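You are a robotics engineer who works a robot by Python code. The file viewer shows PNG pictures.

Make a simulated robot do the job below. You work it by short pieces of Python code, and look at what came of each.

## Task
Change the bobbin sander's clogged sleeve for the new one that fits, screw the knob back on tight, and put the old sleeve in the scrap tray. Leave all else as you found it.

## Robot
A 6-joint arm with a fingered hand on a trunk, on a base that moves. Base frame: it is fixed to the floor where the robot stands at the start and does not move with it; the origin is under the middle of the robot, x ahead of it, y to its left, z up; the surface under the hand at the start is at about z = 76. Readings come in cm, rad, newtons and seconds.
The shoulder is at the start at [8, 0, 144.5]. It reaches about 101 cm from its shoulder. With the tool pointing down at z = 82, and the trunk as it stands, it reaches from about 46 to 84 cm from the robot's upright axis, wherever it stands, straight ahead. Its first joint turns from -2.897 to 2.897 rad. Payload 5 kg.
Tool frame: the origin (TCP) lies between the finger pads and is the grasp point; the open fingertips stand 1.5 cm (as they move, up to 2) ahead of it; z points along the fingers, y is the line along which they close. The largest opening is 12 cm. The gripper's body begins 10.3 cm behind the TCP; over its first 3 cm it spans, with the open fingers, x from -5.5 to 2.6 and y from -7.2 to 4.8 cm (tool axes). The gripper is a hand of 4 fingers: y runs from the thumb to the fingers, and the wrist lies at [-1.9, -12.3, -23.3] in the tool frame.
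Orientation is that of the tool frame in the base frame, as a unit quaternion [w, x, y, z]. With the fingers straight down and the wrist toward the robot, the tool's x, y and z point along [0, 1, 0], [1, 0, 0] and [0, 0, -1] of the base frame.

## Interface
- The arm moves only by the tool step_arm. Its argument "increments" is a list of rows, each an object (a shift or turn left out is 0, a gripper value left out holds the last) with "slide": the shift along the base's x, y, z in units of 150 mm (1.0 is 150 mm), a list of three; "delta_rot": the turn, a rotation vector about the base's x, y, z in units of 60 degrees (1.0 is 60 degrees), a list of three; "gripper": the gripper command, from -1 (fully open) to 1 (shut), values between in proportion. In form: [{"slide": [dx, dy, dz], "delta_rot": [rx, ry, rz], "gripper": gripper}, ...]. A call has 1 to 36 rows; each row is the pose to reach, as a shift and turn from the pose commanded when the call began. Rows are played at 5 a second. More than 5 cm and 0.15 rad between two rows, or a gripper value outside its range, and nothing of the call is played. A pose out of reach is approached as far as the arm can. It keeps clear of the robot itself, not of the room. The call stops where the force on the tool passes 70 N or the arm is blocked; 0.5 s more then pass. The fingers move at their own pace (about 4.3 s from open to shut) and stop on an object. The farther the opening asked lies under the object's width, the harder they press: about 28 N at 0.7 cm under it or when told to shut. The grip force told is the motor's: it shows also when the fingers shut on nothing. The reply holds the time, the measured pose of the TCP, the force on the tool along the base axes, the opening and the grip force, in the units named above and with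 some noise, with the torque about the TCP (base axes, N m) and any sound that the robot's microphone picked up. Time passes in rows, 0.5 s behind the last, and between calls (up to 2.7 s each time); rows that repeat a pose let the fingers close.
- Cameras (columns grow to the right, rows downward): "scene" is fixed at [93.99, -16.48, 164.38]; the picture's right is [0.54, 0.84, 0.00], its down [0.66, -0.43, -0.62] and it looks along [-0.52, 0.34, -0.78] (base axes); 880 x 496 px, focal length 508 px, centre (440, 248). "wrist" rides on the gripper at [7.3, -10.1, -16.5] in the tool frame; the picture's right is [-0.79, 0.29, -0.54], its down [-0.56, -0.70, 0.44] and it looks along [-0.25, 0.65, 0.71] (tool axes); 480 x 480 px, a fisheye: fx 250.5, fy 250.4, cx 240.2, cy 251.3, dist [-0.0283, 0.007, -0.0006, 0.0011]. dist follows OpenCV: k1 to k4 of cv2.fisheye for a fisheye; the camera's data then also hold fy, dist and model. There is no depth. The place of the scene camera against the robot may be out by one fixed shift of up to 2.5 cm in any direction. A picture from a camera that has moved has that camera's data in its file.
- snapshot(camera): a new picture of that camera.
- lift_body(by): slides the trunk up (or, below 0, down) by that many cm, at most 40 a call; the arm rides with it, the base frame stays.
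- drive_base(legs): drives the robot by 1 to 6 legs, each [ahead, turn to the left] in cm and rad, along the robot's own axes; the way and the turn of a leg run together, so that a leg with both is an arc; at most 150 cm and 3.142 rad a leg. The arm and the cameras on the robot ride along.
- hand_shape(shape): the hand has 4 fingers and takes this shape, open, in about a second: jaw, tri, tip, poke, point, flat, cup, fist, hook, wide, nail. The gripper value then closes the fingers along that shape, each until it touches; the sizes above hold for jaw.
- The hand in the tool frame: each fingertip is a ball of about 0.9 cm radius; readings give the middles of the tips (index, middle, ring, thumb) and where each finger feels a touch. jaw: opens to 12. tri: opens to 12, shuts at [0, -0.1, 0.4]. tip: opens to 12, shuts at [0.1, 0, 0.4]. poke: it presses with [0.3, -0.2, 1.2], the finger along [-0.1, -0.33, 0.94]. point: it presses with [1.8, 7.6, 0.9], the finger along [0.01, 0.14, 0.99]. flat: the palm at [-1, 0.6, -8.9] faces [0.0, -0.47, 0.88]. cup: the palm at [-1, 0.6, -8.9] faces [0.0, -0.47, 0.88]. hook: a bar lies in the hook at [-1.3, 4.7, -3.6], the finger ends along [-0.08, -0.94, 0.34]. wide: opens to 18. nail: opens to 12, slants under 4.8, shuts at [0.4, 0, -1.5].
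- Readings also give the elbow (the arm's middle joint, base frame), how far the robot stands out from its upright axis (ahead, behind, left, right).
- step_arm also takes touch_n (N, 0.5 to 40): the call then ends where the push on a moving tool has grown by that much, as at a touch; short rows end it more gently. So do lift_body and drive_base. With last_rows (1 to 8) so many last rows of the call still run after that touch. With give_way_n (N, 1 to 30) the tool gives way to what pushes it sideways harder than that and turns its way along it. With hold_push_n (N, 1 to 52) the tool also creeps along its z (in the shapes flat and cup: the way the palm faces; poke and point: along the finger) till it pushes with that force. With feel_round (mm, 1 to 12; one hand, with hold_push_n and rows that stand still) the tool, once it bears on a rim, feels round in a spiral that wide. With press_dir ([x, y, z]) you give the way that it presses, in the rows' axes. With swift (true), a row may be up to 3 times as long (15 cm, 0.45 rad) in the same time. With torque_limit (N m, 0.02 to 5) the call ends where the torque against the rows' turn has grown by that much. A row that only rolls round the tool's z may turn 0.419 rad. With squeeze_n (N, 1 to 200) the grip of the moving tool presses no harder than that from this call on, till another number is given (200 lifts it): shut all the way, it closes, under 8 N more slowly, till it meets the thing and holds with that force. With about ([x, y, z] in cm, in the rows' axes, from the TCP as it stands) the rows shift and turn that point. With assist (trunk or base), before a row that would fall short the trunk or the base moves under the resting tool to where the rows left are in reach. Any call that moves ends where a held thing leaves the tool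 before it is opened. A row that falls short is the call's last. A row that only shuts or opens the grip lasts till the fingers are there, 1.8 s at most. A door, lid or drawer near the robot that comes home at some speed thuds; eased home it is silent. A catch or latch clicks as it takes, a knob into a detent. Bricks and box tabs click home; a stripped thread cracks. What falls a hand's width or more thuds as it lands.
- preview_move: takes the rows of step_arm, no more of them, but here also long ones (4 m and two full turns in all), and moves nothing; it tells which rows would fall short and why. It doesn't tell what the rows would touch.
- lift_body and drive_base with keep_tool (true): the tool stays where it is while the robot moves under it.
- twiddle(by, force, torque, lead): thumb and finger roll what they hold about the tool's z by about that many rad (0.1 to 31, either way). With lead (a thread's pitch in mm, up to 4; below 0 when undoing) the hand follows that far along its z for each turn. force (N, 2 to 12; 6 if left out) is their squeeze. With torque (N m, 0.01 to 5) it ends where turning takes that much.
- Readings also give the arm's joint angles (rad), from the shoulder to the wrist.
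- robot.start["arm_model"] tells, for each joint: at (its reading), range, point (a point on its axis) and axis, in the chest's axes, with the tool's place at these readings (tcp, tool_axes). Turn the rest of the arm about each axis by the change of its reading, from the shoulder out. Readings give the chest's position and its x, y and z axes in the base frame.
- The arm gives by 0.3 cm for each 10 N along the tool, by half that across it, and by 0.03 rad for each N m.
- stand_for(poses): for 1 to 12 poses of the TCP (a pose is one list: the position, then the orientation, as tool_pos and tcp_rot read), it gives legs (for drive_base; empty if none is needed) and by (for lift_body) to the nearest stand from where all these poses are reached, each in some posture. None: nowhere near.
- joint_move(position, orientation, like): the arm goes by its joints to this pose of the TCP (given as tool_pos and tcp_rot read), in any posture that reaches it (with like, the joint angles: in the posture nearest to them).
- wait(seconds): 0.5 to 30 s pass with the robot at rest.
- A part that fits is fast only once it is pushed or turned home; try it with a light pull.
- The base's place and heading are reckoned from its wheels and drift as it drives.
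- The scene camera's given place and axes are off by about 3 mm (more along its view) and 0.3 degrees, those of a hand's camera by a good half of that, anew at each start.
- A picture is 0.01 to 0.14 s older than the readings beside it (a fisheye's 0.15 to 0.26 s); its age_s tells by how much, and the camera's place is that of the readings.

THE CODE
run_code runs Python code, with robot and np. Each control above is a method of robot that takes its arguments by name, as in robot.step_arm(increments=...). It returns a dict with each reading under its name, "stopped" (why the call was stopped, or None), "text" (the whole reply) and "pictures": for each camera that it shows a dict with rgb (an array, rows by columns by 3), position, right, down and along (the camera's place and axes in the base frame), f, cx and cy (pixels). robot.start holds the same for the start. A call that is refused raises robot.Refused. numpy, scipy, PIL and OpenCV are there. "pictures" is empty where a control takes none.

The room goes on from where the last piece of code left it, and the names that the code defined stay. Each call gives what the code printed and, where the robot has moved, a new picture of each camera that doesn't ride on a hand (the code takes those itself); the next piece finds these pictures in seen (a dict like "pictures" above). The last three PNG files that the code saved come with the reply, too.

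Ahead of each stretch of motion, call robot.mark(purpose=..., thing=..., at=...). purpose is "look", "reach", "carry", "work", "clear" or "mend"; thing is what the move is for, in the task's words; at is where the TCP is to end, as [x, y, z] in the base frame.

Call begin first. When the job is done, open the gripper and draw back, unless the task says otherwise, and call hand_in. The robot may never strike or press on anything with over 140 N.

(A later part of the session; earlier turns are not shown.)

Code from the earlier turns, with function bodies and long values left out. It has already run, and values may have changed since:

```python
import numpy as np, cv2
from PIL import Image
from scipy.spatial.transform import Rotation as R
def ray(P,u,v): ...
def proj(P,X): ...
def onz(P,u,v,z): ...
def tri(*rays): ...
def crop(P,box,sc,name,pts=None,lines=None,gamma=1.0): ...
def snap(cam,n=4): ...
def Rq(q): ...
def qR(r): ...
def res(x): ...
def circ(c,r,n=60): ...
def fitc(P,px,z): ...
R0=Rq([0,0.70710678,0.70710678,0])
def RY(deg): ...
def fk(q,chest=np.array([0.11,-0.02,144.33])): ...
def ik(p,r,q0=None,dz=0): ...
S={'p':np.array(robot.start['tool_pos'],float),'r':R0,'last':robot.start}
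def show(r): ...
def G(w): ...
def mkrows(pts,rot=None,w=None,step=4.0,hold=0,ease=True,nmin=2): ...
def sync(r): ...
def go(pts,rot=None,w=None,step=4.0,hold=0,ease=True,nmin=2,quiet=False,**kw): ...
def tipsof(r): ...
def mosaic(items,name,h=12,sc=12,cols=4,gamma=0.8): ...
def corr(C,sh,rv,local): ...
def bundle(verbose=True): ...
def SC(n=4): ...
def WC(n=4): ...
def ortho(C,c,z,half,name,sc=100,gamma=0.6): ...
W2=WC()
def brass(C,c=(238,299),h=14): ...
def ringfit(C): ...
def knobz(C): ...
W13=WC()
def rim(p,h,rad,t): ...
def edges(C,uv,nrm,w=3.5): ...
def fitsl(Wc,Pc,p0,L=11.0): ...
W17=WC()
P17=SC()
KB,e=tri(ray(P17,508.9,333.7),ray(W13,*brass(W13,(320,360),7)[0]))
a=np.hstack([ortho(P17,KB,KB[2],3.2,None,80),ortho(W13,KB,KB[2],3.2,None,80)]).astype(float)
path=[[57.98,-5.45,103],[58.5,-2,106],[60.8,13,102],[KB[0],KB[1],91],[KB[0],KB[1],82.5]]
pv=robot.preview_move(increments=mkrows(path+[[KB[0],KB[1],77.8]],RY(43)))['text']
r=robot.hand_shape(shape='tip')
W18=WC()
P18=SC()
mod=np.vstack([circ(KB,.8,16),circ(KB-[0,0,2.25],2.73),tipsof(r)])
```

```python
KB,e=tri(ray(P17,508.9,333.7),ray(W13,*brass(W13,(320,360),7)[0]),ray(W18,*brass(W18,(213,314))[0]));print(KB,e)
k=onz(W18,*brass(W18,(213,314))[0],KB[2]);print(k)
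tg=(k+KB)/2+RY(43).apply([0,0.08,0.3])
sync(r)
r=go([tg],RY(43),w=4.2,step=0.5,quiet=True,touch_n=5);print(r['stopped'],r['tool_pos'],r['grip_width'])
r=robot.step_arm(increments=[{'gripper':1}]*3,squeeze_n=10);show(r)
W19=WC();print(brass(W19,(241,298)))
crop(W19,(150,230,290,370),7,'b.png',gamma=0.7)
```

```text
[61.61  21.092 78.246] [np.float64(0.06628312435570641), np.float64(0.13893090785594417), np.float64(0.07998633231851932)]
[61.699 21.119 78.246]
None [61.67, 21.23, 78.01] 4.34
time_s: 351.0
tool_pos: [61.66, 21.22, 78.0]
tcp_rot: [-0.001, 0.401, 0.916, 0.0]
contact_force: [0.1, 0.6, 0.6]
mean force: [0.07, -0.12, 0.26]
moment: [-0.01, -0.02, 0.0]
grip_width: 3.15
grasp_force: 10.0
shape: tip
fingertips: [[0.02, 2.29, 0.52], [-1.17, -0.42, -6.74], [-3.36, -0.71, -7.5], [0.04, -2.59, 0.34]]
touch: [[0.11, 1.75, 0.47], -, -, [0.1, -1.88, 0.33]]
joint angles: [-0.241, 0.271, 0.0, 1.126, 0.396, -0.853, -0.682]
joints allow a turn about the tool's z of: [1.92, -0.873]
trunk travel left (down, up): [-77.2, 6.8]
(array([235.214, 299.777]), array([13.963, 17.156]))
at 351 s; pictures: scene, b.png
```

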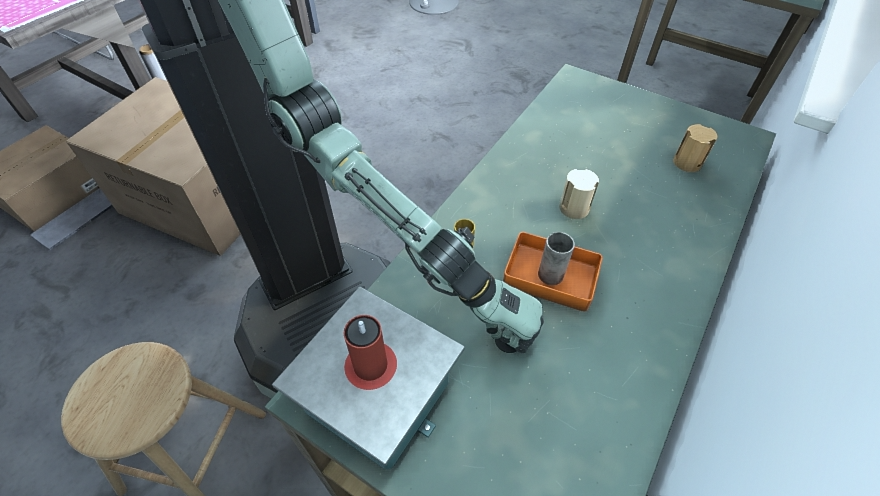

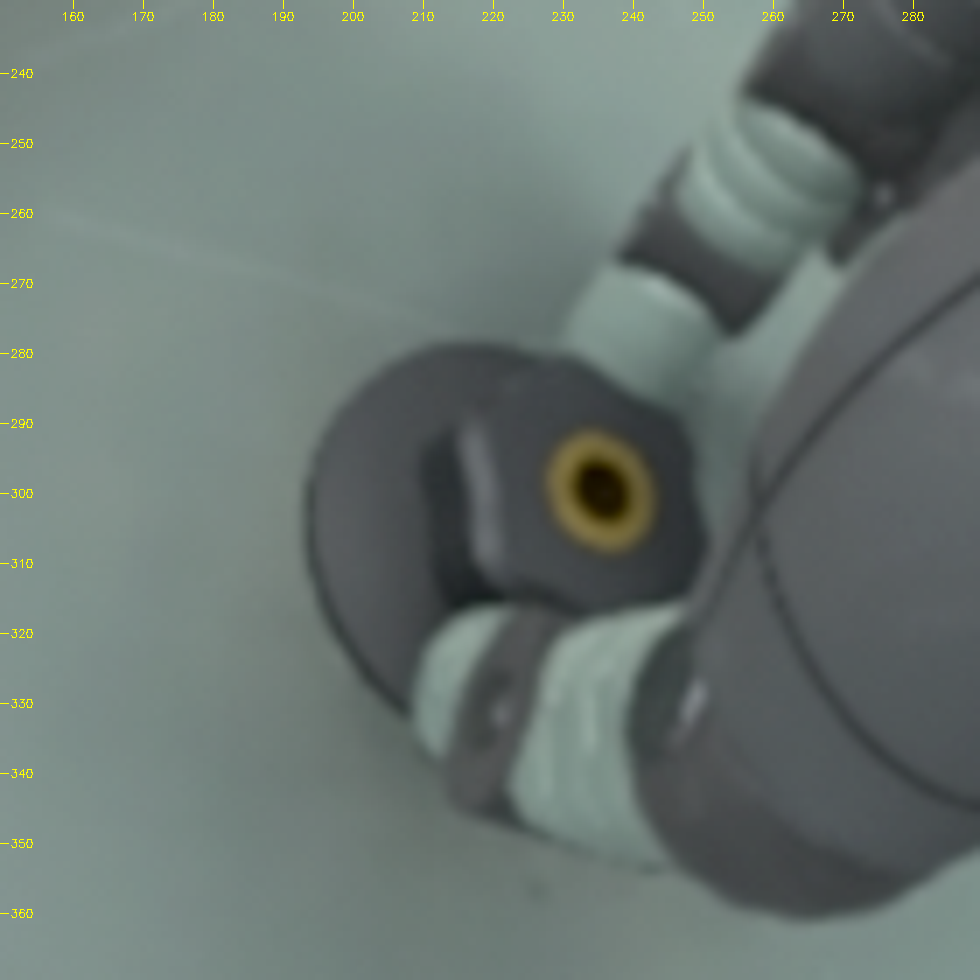

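```python
print(tri(ray(P17,508.9,333.7),ray(W19,235.2,299.8)))
sync(r)
tg=S['p']+RY(43).apply([0.12,-0.13,0.4])+RY(13).apply([0,0.12,0])
robot.mark(purpose='mend',thing='knob',at=list(map(float,tg)))
r=robot.step_arm(increments=[{'gripper':G(4.3)}]);print(r['grip_width'])
r=go([tg],RY(13),step=0.5,quiet=True,touch_n=4);print(r['stopped'],r['tool_pos'],r['grip_width'],r.get('touch'))
r=robot.step_arm(increments=[{'gripper':1}]*3,squeeze_n=10);show(r)
W20=WC();print(brass(W20,(241,298)))
crop(W20,(150,230,290,370),7,'b.png',gamma=0.7)
```

```text
(array([61.637, 21.144, 78.182]), [np.float64(0.0132556868383476), np.float64(0.013255686838346478)])
4.33
None [61.65, 21.12, 77.54] 4.35 None
time_s: 356.0
tool_pos: [61.82, 21.19, 77.55]
tcp_rot: [0.002, 0.619, 0.785, 0.003]
contact_force: [0.1, 0.5, 2.3]
mean force: [0.31, -0.04, 1.53]
moment: [0.02, 0.01, -0.02]
grip_width: 3.0
grasp_force: 7.8
shape: tip
fingertips: [[0.13, 2.31, 0.52], [-1.06, -0.44, -6.77], [-3.27, -0.68, -7.59], [0.02, -2.72, 0.29]]
touch: [[-0.02, 2.39, 1.56], -, -, [-0.02, -2.45, 0.92]]
joint angles: [-0.372, 0.209, 0.0, 1.197, -0.12, -0.761, 0.197]
joints allow a turn about the tool's z of: [1.396, -1.396]
trunk travel left (down, up): [-77.2, 6.8]
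(array([238.378, 300.577]), array([14.119, 17.496]))
at 356 s; pictures: scene, b.png
```

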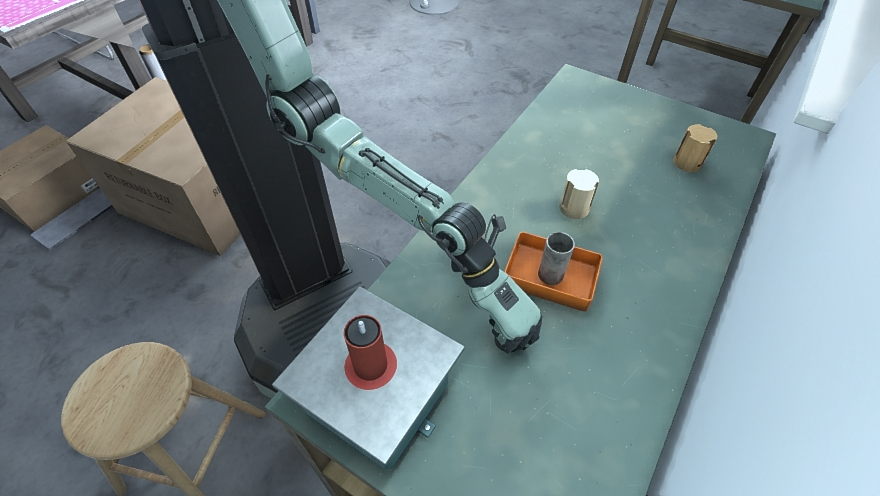

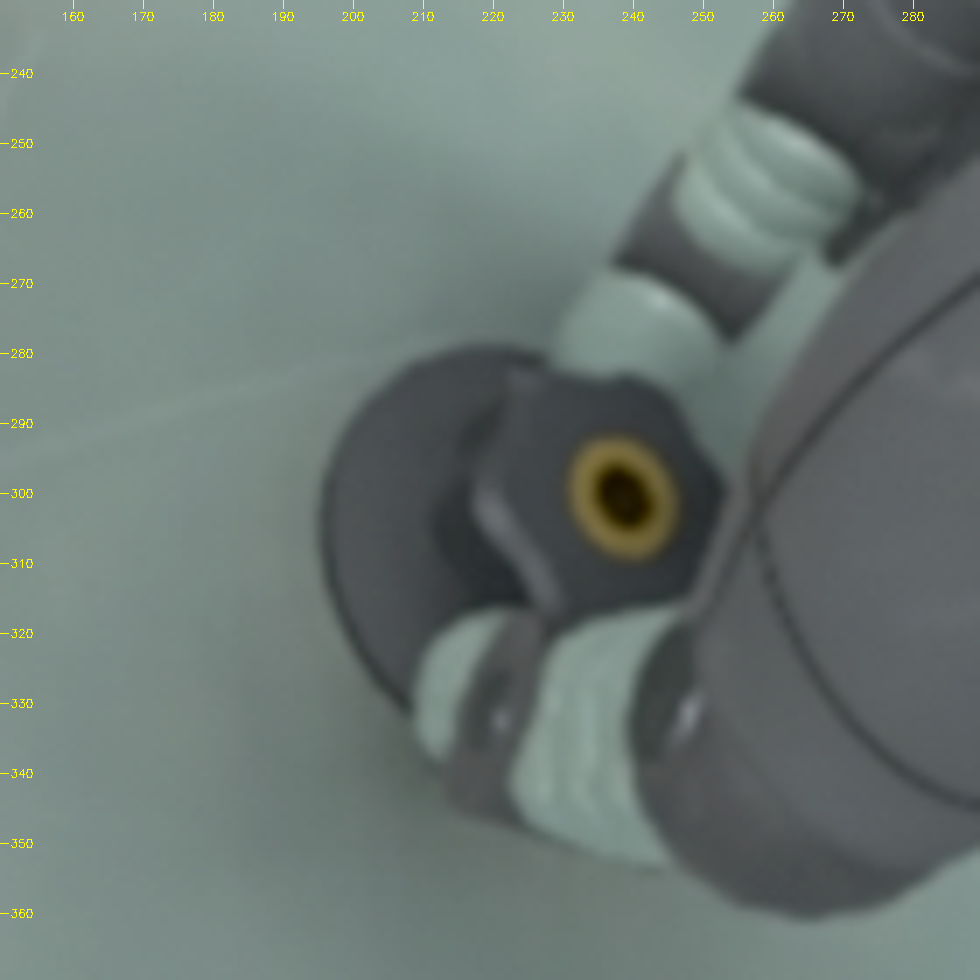

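```python
r=go([S['p']+[0,0,0.2]],w=0,step=0.2,ease=False,hold=2,squeeze_n=10)
W20=WC();print(brass(W20,(241,298)))
crop(W20,(150,230,290,370),7,'b.png',gamma=0.7)
```

```text
time_s: 357.0
tool_pos: [61.79, 21.17, 77.57]
tcp_rot: [0.002, 0.619, 0.785, 0.003]
contact_force: [0.4, 0.1, 1.2]
mean force: [0.2, -0.37, 0.62]
moment: [0.04, -0.02, 0.01]
grip_width: 2.94
grasp_force: 9.5
shape: tip
fingertips: [[0.13, 2.31, 0.52], [-1.16, -0.26, -6.85], [-3.35, -0.52, -7.79], [-0.01, -2.55, 0.32]]
touch: [[0.09, 2.36, 1.53], -, -, [0.04, -2.63, 1.13]]
joint angles: [-0.372, 0.208, 0.0, 1.199, -0.12, -0.763, 0.197]
joints allow a turn about the tool's z of: [1.396, -1.396]
trunk travel left (down, up): [-77.2, 6.8]
(array([238.378, 300.379]), array([14.12 , 17.471]))
at 357 s; pictures: scene, b.png
```

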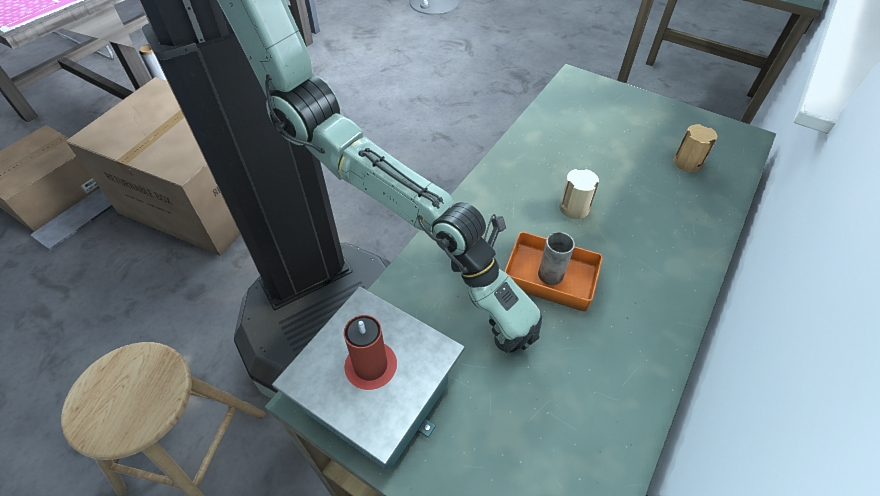

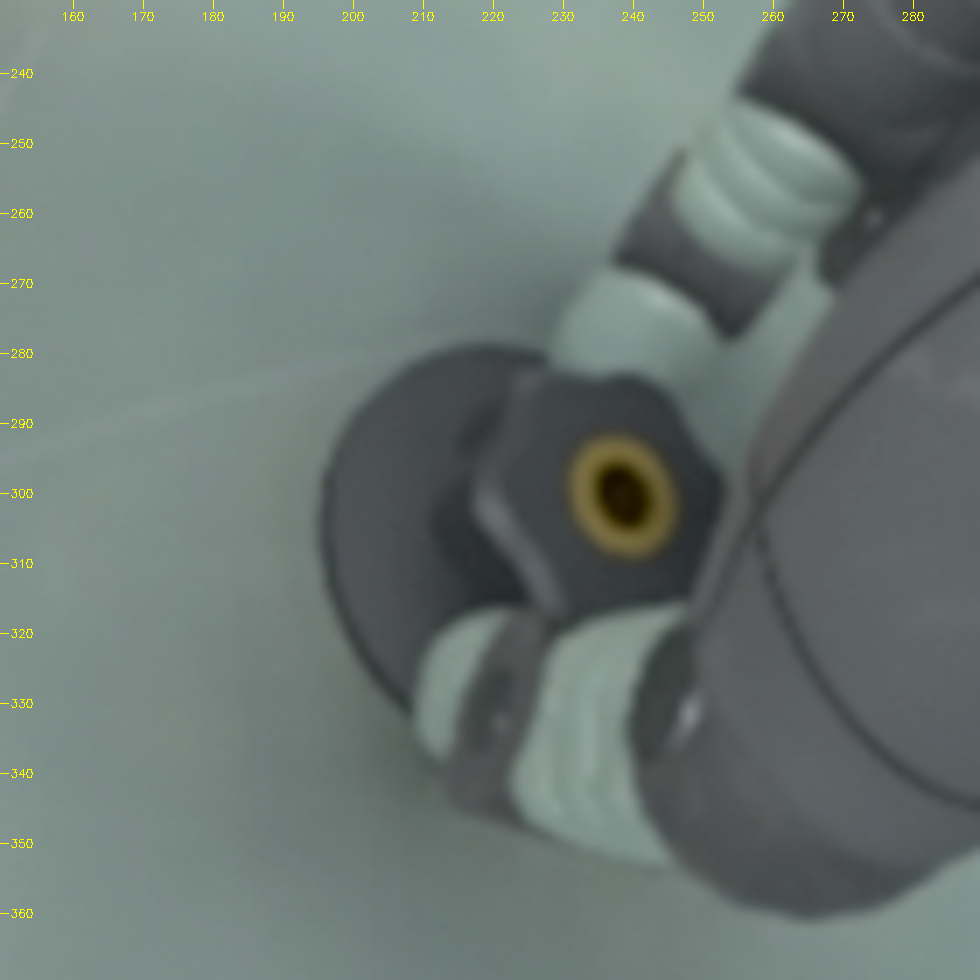

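```python
robot.mark(purpose='carry',thing='knob',at=[58.0,-5.6,102.3])
r=go([S['p']+[0,0,2.5]],step=0.8)
W21=WC();print(brass(W21,(241,298)))
crop(W21,(150,230,290,370),7,'b.png',gamma=0.7)
```

```text
time_s: 358.3
tool_pos: [61.78, 21.08, 80.18]
tcp_rot: [0.002, 0.619, 0.785, 0.003]
contact_force: [-0.3, 0.3, -0.3]
moment: [0.0, 0.01, 0.01]
grip_width: 3.32
grasp_force: 4.7
shape: tip
fingertips: [[0.13, 2.31, 0.52], [-1.08, -0.24, -6.78], [-3.33, -0.61, -7.61], [-0.01, -2.74, 0.32]]
touch: [[0.0, 2.37, 1.37], -, -, [0.01, -2.14, 0.75]]
joint angles: [-0.368, 0.192, 0.0, 1.297, -0.108, -0.845, 0.18]
joints allow a turn about the tool's z of: [1.571, -1.571]
trunk travel left (down, up): [-77.2, 6.8]
(array([238.756, 300.833]), array([14.187, 17.599]))
at 358 s; pictures: scene, b.png
```

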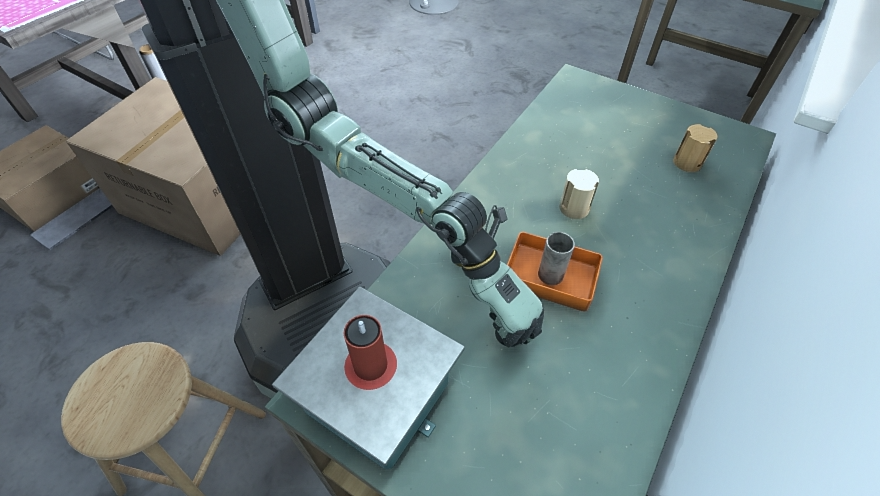

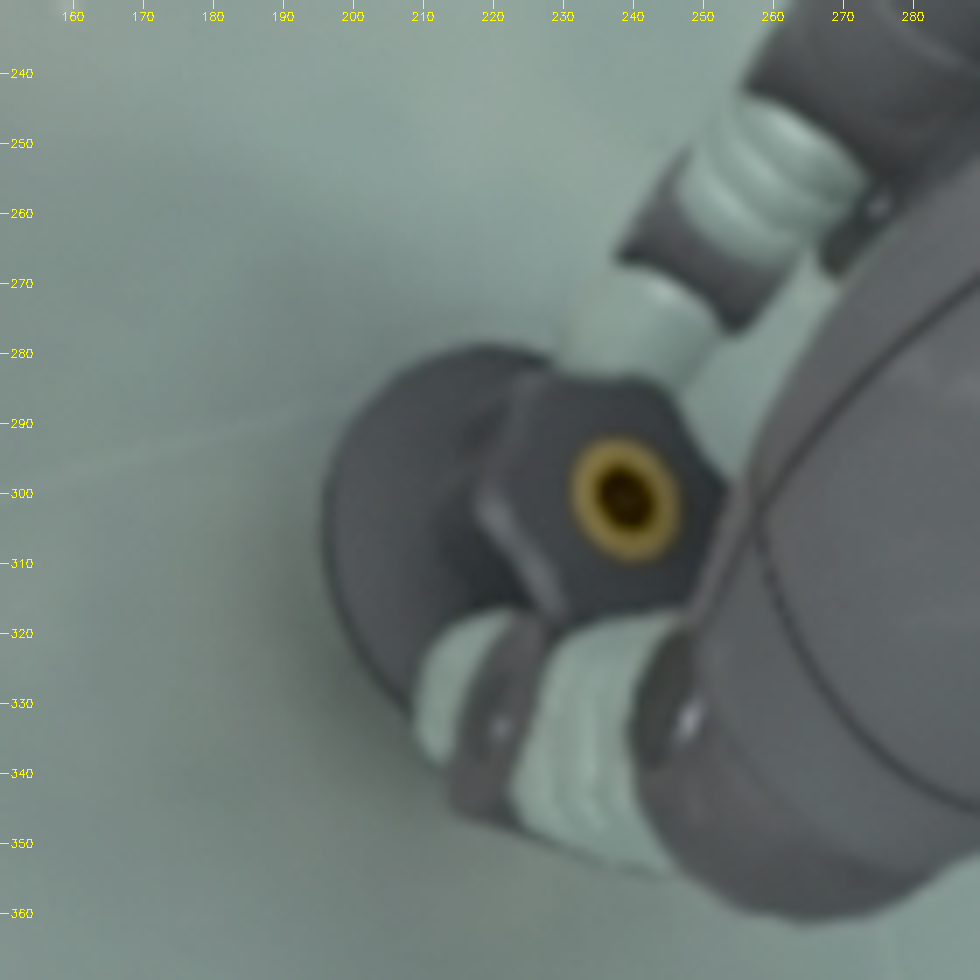

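```python
r=robot.wait(seconds=0.5);show(r)
W22=WC();print(brass(W22,(241,298)))
```

```text
time_s: 358.8
tool_pos: [61.79, 21.08, 80.17]
tcp_rot: [0.002, 0.62, 0.785, 0.002]
contact_force: [0.1, 0.7, -0.4]
mean force: [-0.18, -0.08, -0.45]
moment: [0.04, -0.01, 0.0]
grip_width: 3.32
grasp_force: 4.7
shape: tip
fingertips: [[0.13, 2.31, 0.52], [-1.08, -0.24, -6.78], [-3.33, -0.61, -7.61], [-0.01, -2.74, 0.32]]
touch: [[-0.04, 2.39, 1.44], -, -, [-0.02, -2.22, 0.75]]
joint angles: [-0.368, 0.192, 0.0, 1.297, -0.11, -0.845, 0.18]
trunk travel left (down, up): [-77.2, 6.8]
(array([238.766, 300.815]), array([14.168, 17.508]))
at 359 s; pictures: scene
```

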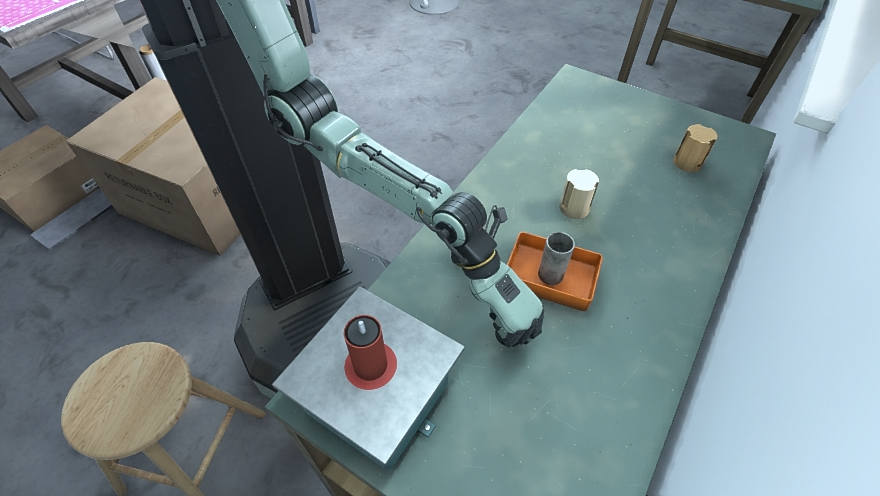

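```python
sync(r)
rot=R.from_euler('z',22,degrees=True)*S['r']
AX=np.array([57.93,-5.61])
tg=np.r_[AX,105.2]-rot.apply([0.05,-0.2,0])
path=[[61.7,20.5,90],[60.8,14,102],[58.8,0,106.5],tg]
pv=robot.preview_move(increments=mkrows(path,rot))['text'];print(pv)
assert pv.startswith('every row')
r=go(path,rot,step=2.2)
W23=WC();P23=SC();print(brass(W23,(241,298)))
mod=np.vstack([circ([57.96,-5.61,r['tool_pos'][2]-1.6],2.73),circ([57.96,-5.61,r['tool_pos'][2]+.65],.8,16),circ([57.96,-5.61,99.8],2.73),circ([57.96,-5.61,88.85],4.15)])
crop(W23,(130,230,290,390),6,'b.png',pts=proj(W23,mod),gamma=0.7)
crop(P23,(320,280,420,400),9,'c.png',pts=proj(P23,mod),gamma=0.7)
```

```text
every row is in reach
fingertips at the last pose, as now bent (base frame): [[59.8, -4.1, 104.8], [58.4, -6.5, 112.1], [59.4, -8.5, 112.9], [55.8, -7.0, 105.0]]
time_s: 364.7
tool_pos: [58.03, -5.47, 105.31]
tcp_rot: [0.004, 0.462, 0.887, 0.0]
contact_force: [0.0, 0.0, 1.1]
moment: [-0.01, 0.02, 0.03]
grip_width: 3.26
grasp_force: 6.6
shape: tip
fingertips: [[0.13, 2.31, 0.52], [-1.15, -0.28, -7.0], [-3.3, -0.49, -7.8], [-0.01, -2.74, 0.32]]
touch: [[0.01, 2.34, 1.51], -, -, [0.01, -2.49, 1.06]]
joint angles: [0.332, 0.257, 0.0, 1.974, 0.518, -1.775, -0.717]
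joints allow a turn about the tool's z of: [1.92, -0.524]
trunk travel left (down, up): [-77.2, 6.8]
(array([238.394, 300.68 ]), array([14.127, 17.552]))
at 365 s; pictures: scene, b.png, c.png
```

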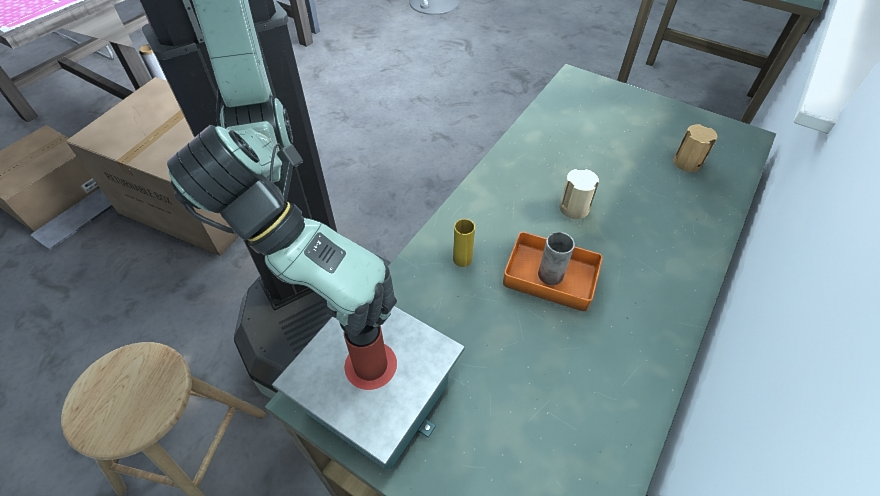

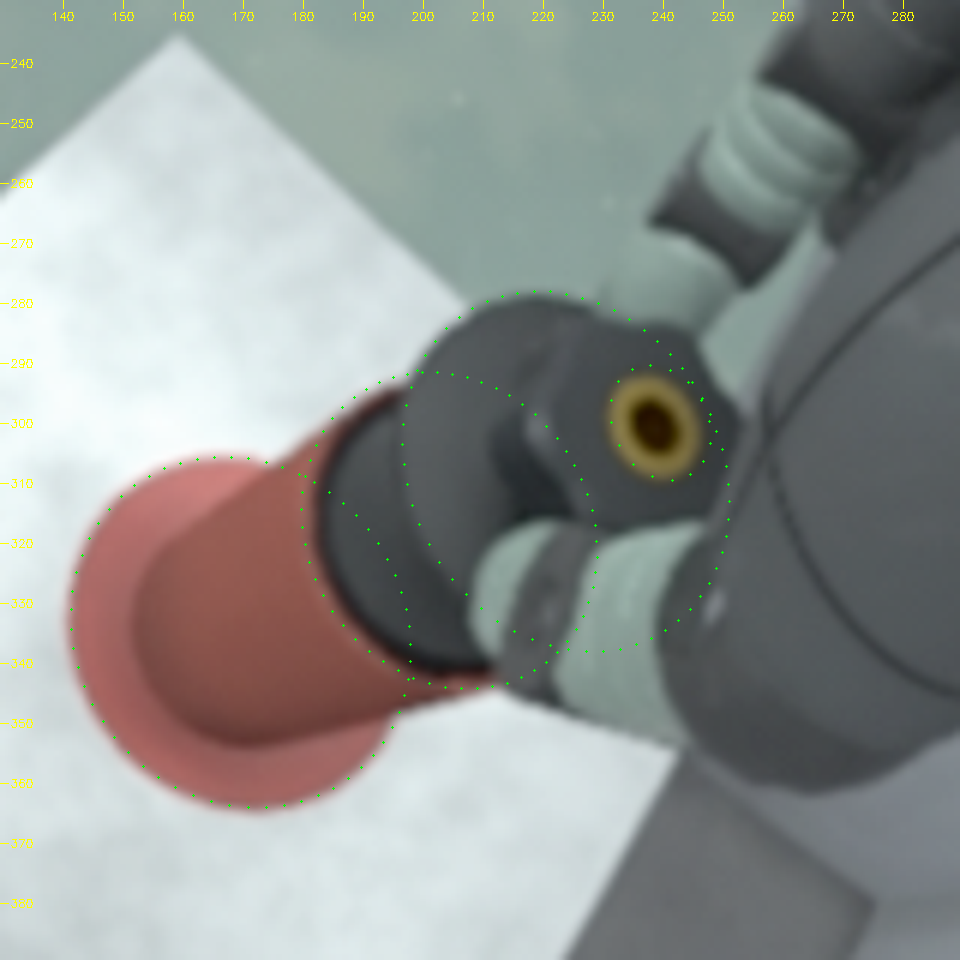

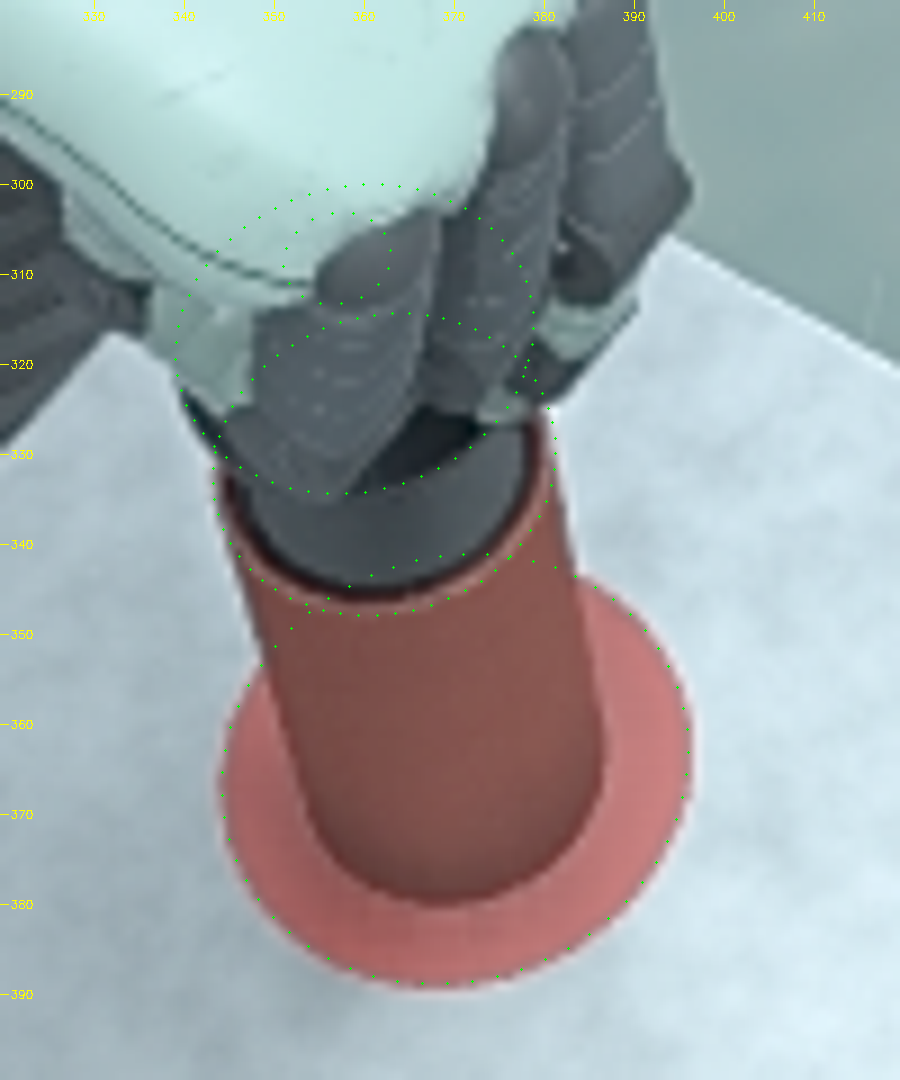

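```python
r=go([[S['p'][0],S['p'][1],101.7]],step=0.25,ease=False,touch_n=3)
W24=WC();print(knobz(W24))
crop(W24,(150,230,290,370),7,'b.png',gamma=0.7)
```

```text
time_s: 368.2
tool_pos: [58.02, -5.51, 102.27]
tcp_rot: [0.005, 0.462, 0.887, 0.0]
contact_force: [1.7, -0.7, -0.4]
moment: [0.06, -0.09, 0.03]
grip_width: 3.14
grasp_force: 9.4
shape: tip
fingertips: [[0.13, 2.31, 0.52], [-1.15, -0.28, -7.0], [-3.3, -0.49, -7.8], [-0.01, -2.58, 0.28]]
touch: [[0.13, 2.43, 1.47], -, -, [0.09, -2.48, 1.03]]
joint angles: [0.33, 0.22, 0.0, 1.927, 0.511, -1.7, -0.759]
joints allow a turn about the tool's z of: [2.094, -0.698]
trunk travel left (down, up): [-77.2, 6.8]
stopped in row 15: the force on the tool changed by as much as was asked; the commanded pose now lies on the row's line, as far along as the tool got
(array([237.722, 300.47 ]), (array([ 57.96 ,  -5.611, 102.771]), [np.float64(0.000787960461813142), np.float64(0.0007879604618110334)]))
at 368 s; pictures: scene, b.png
```

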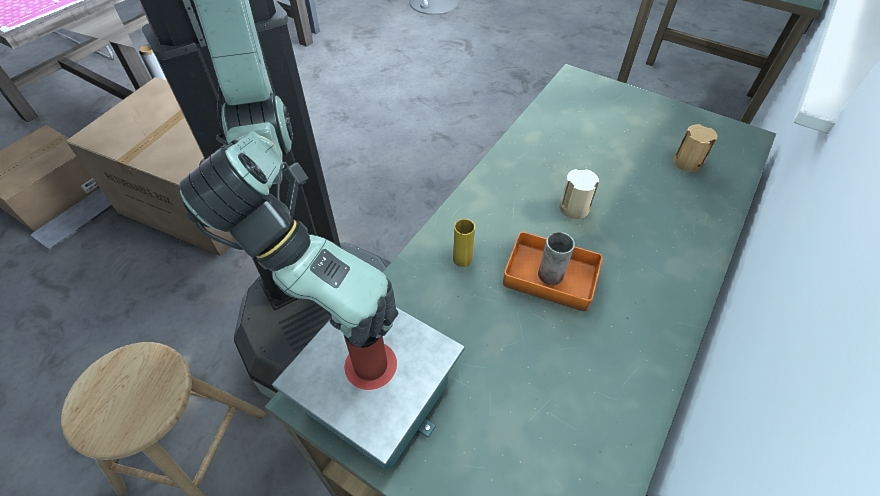

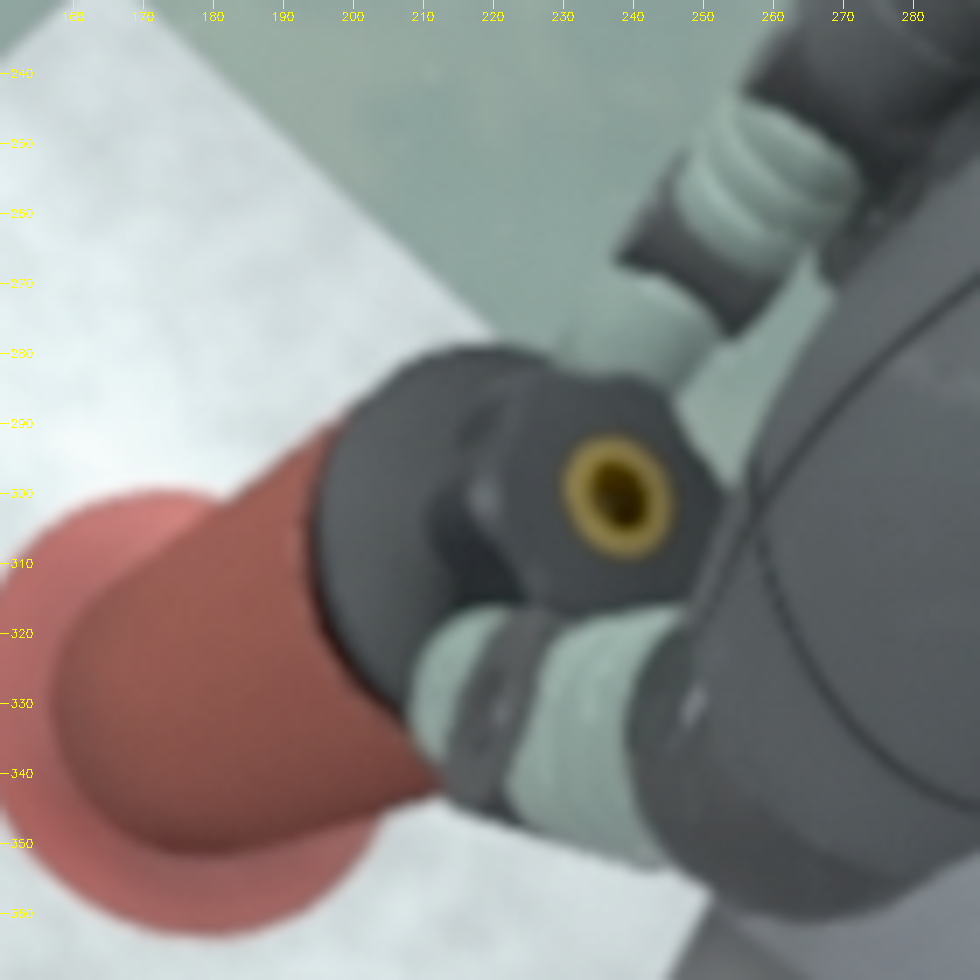

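```python
robot.mark(purpose='work',thing='knob',at=[57.95,-5.58,102.0])
def turn(deg,dp=(0,0,0),n=None,w=None,**kw):
    n=n or int(np.ceil(abs(deg)/12))
    rows=[{'slide':[float(x)*(i+1)/n/15 for x in dp],'delta_rot':[0,0,deg*(i+1)/n/60]} for i in range(n)]
    if w is not None:
        for q in rows:q['gripper']=G(w)
    r=robot.step_arm(increments=rows,**kw);sync(r);return r
r=turn(-90,dp=(-0.03,-0.2,-0.12),n=11,torque_limit=0.25);show(r)
W25=WC();print(knobz(W25))
crop(W25,(150,230,290,370),7,'b.png',gamma=0.7)
```

```text
time_s: 370.7
tool_pos: [57.96, -5.73, 102.2]
tcp_rot: [0.003, 0.954, 0.301, 0.0]
contact_force: [0.2, -0.7, 3.6]
moment: [-0.03, -0.05, 0.05]
grip_width: 2.83
grasp_force: 10.0
shape: tip
fingertips: [[0.13, 2.31, 0.52], [-1.15, -0.28, -7.0], [-3.3, -0.49, -7.8], [-0.27, -2.57, 0.28]]
touch: [[0.23, 2.37, 1.55], -, -, [-0.12, -2.5, 1.07]]
joint angles: [-0.08, 0.18, 0.0, 1.981, -0.562, -1.761, 0.817]
joints allow a turn about the tool's z of: [0.524, -2.269]
trunk travel left (down, up): [-77.2, 6.8]
(array([238.353, 300.284]), (array([ 57.967,  -5.61 , 102.878]), [np.float64(0.006832597391791595), np.float64(0.0068325973917957965)]))
at 371 s; pictures: scene, b.png
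```

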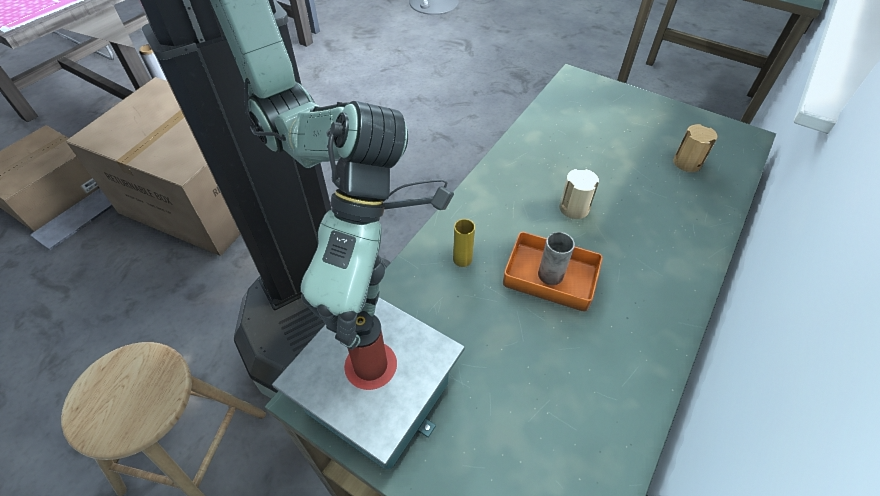

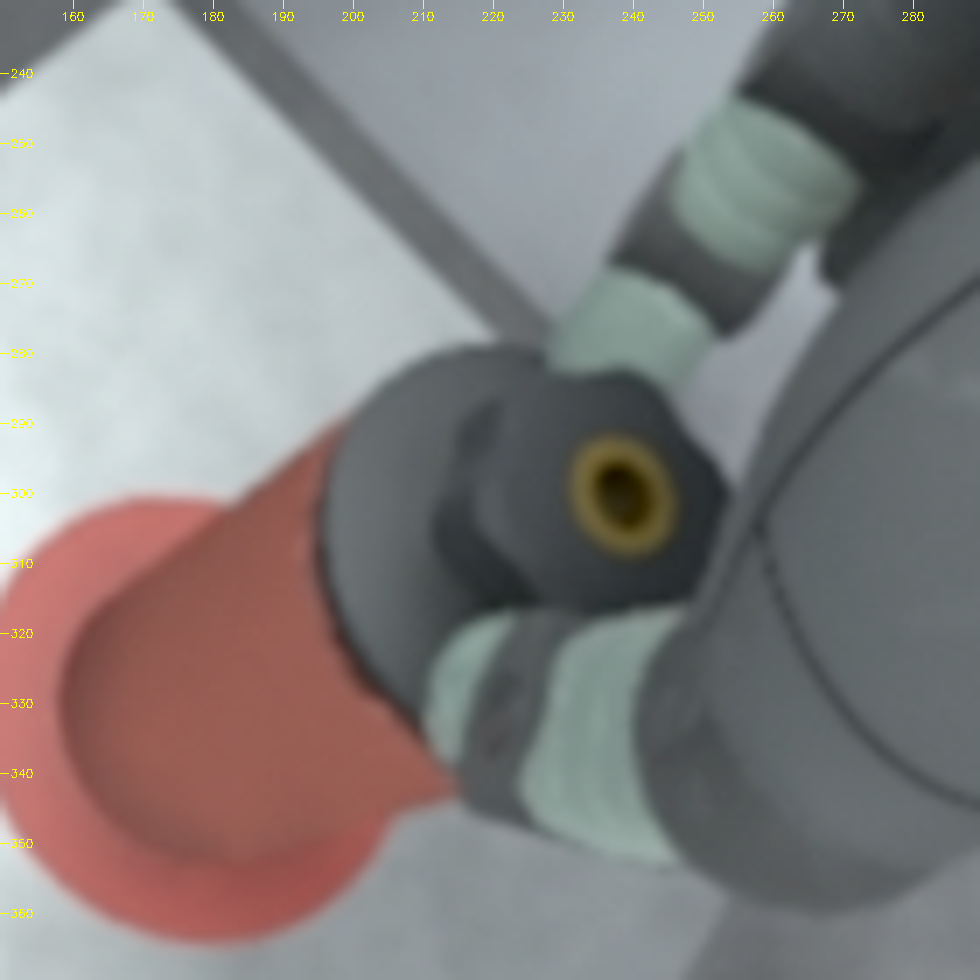

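```python
r=robot.step_arm(increments=[{'gripper':G(4.3),'slide':[0,0,0.1/15]}]);sync(r);print(r['tool_pos'],r['grip_width'],r.get('touch'))
r=turn(60,dp=np.array([58.0,-5.58,102.6])-S['p']);print(r['tool_pos'],r.get('touch'))
r=robot.twiddle(by=28,force=7,torque=0.3,lead=1.25);show(r);sync(r)
W26=WC();print(knobz(W26))
crop(W26,(150,230,290,370),7,'b.png',gamma=0.7)
```

```text
[57.97, -5.63, 102.23] 4.43 None
[58.05, -5.66, 102.8] None
time_s: 475.9
tool_pos: [57.57, -4.58, 102.14]
tcp_rot: [0.002, 0.819, 0.574, 0.01]
contact_force: [0.0, 0.6, 0.2]
mean force: [0.03, 0.27, -0.43]
moment: [-0.03, -0.01, -0.01]
grip_width: 4.51
grasp_force: 0.1
shape: tip
fingertips: [[0.03, 3.17, 0.38], [-1.14, -0.5, -5.62], [-3.26, -0.88, -6.63], [-0.15, -3.0, 0.31]]
joint angles: [0.066, 0.075, 0.0, 2.103, -0.157, -1.536, 0.237]
trunk travel left (down, up): [-77.2, 6.8]
fingers rolled: 19.722
strokes: 31
stopped: the twist at the wrist rose to the torque asked for
(array([246.998, 298.472]), (array([ 57.975,  -5.599, 102.212]), [np.float64(0.01814274240470766), np.float64(0.018142742404711167)]))
at 476 s; pictures: scene, b.png
```

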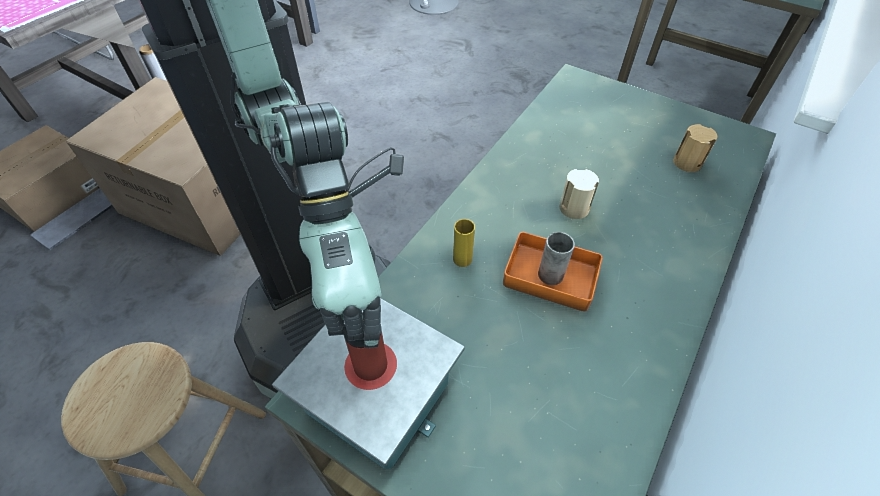

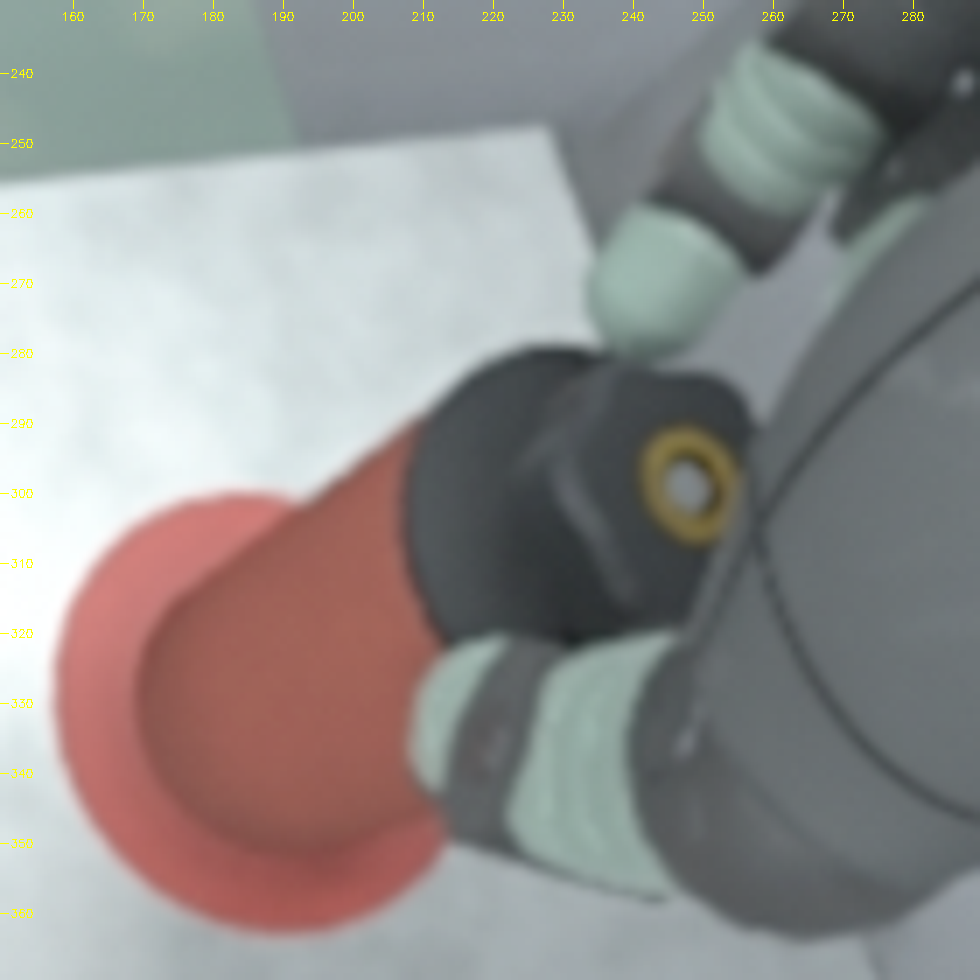

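```python
a=np.hstack([ortho(W2,[57.96,-5.61],102.2,2.8,None,90),ortho(W26,[57.96,-5.61],102.25,2.8,None,90)]).astype(float)
Image.fromarray(np.clip((a-70)*2.4,0,255).astype(np.uint8)).save('a.png')
print((S['r']*R0.inv()).as_rotvec(degrees=True),ringfit(W26))
```

```text
[  0.651  -0.977 -19.95 ] [-0.11  -0.002  4.141]
at 476 s; pictures: a.png
```

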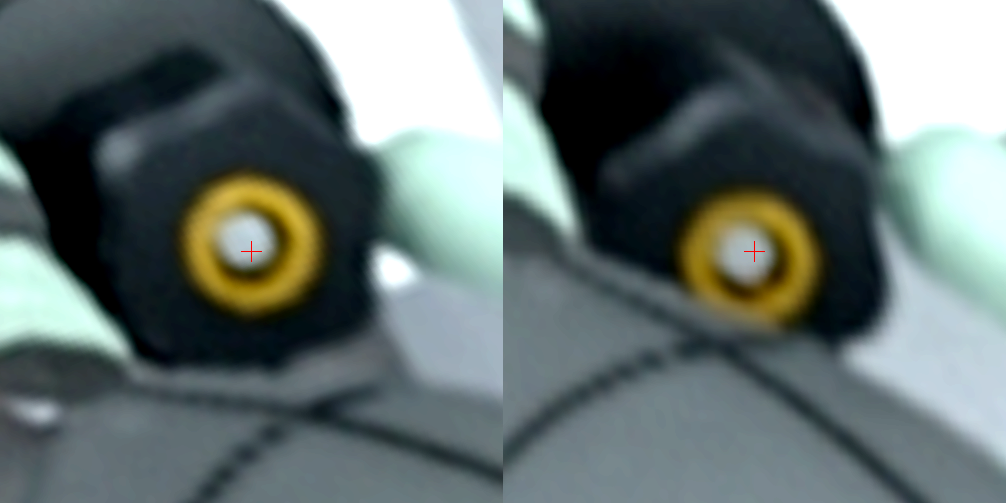

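```python
tg=np.array([57.88,-5.6,101.9])+RY(-23).apply([0,0.12,0])
robot.mark(purpose='work',thing='knob',at=list(map(float,tg)))
r=go([tg],RY(-23),step=0.5,quiet=True);print(r['tool_pos'],r.get('touch'))
r=robot.step_arm(increments=[{'gripper':1}]*3,squeeze_n=28);show(r)
r=turn(-30,n=15,torque_limit=0.5);show(r)
W27=WC();print(knobz(W27))
a=np.hstack([ortho(W26,[57.96,-5.61],102.25,2.8,None,90),ortho(W27,[57.96,-5.61],102.25,2.8,None,90)]).astype(float)
Image.fromarray(np.clip((a-70)*2.4,0,255).astype(np.uint8)).save('a.png')
crop(W27,(150,230,290,370),7,'b.png',gamma=0.7)
```

```text
[58.03, -5.64, 101.98] None
time_s: 479.1
tool_pos: [57.98, -5.58, 102.02]
tcp_rot: [0.001, 0.834, 0.552, 0.0]
contact_force: [-1.5, -0.8, -0.8]
mean force: [-0.48, -0.91, 0.38]
moment: [-0.07, -0.04, -0.06]
grip_width: 2.69
grasp_force: 27.1
shape: tip
fingertips: [[0.13, 2.46, 0.56], [-1.09, -0.45, -6.73], [-3.24, -0.66, -7.54], [0.16, -2.46, 0.42]]
touch: [[-0.07, 2.45, 1.47], -, -, [0.09, -2.44, 1.07]]
joint angles: [0.068, 0.098, 0.0, 2.075, -0.199, -1.553, 0.269]
joints allow a turn about the tool's z of: [1.047, -1.745]
trunk travel left (down, up): [-77.2, 6.8]
time_s: 484.2
tool_pos: [58.14, -5.66, 101.9]
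tcp_rot: [0.002, 0.936, 0.351, 0.007]
contact_force: [2.4, 0.9, 0.5]
moment: [-0.05, -0.15, 0.41]
grip_width: 2.51
grasp_force: 27.9
shape: tip
fingertips: [[0.38, 2.31, 0.55], [-1.08, -0.38, -7.04], [-3.29, -0.51, -7.77], [-1.09, -2.32, 0.2]]
touch: [[-0.21, 2.3, 1.49], -, -, [-0.86, -2.09, 0.67]]
joint angles: [-0.059, 0.148, 0.0, 2.009, -0.499, -1.695, 0.737]
joints allow a turn about the tool's z of: [0.524, -2.094]
trunk travel left (down, up): [-77.2, 6.8]
stopped in row 15: the torque grew by the amount asked; the commanded pose is now the measured one
(array([240.638, 301.417]), (array([ 57.958,  -5.61 , 102.304]), [np.float64(0.0018288108487893489), np.float64(0.0018288108487823033)]))
at 484 s; pictures: scene, a.png, b.png
```

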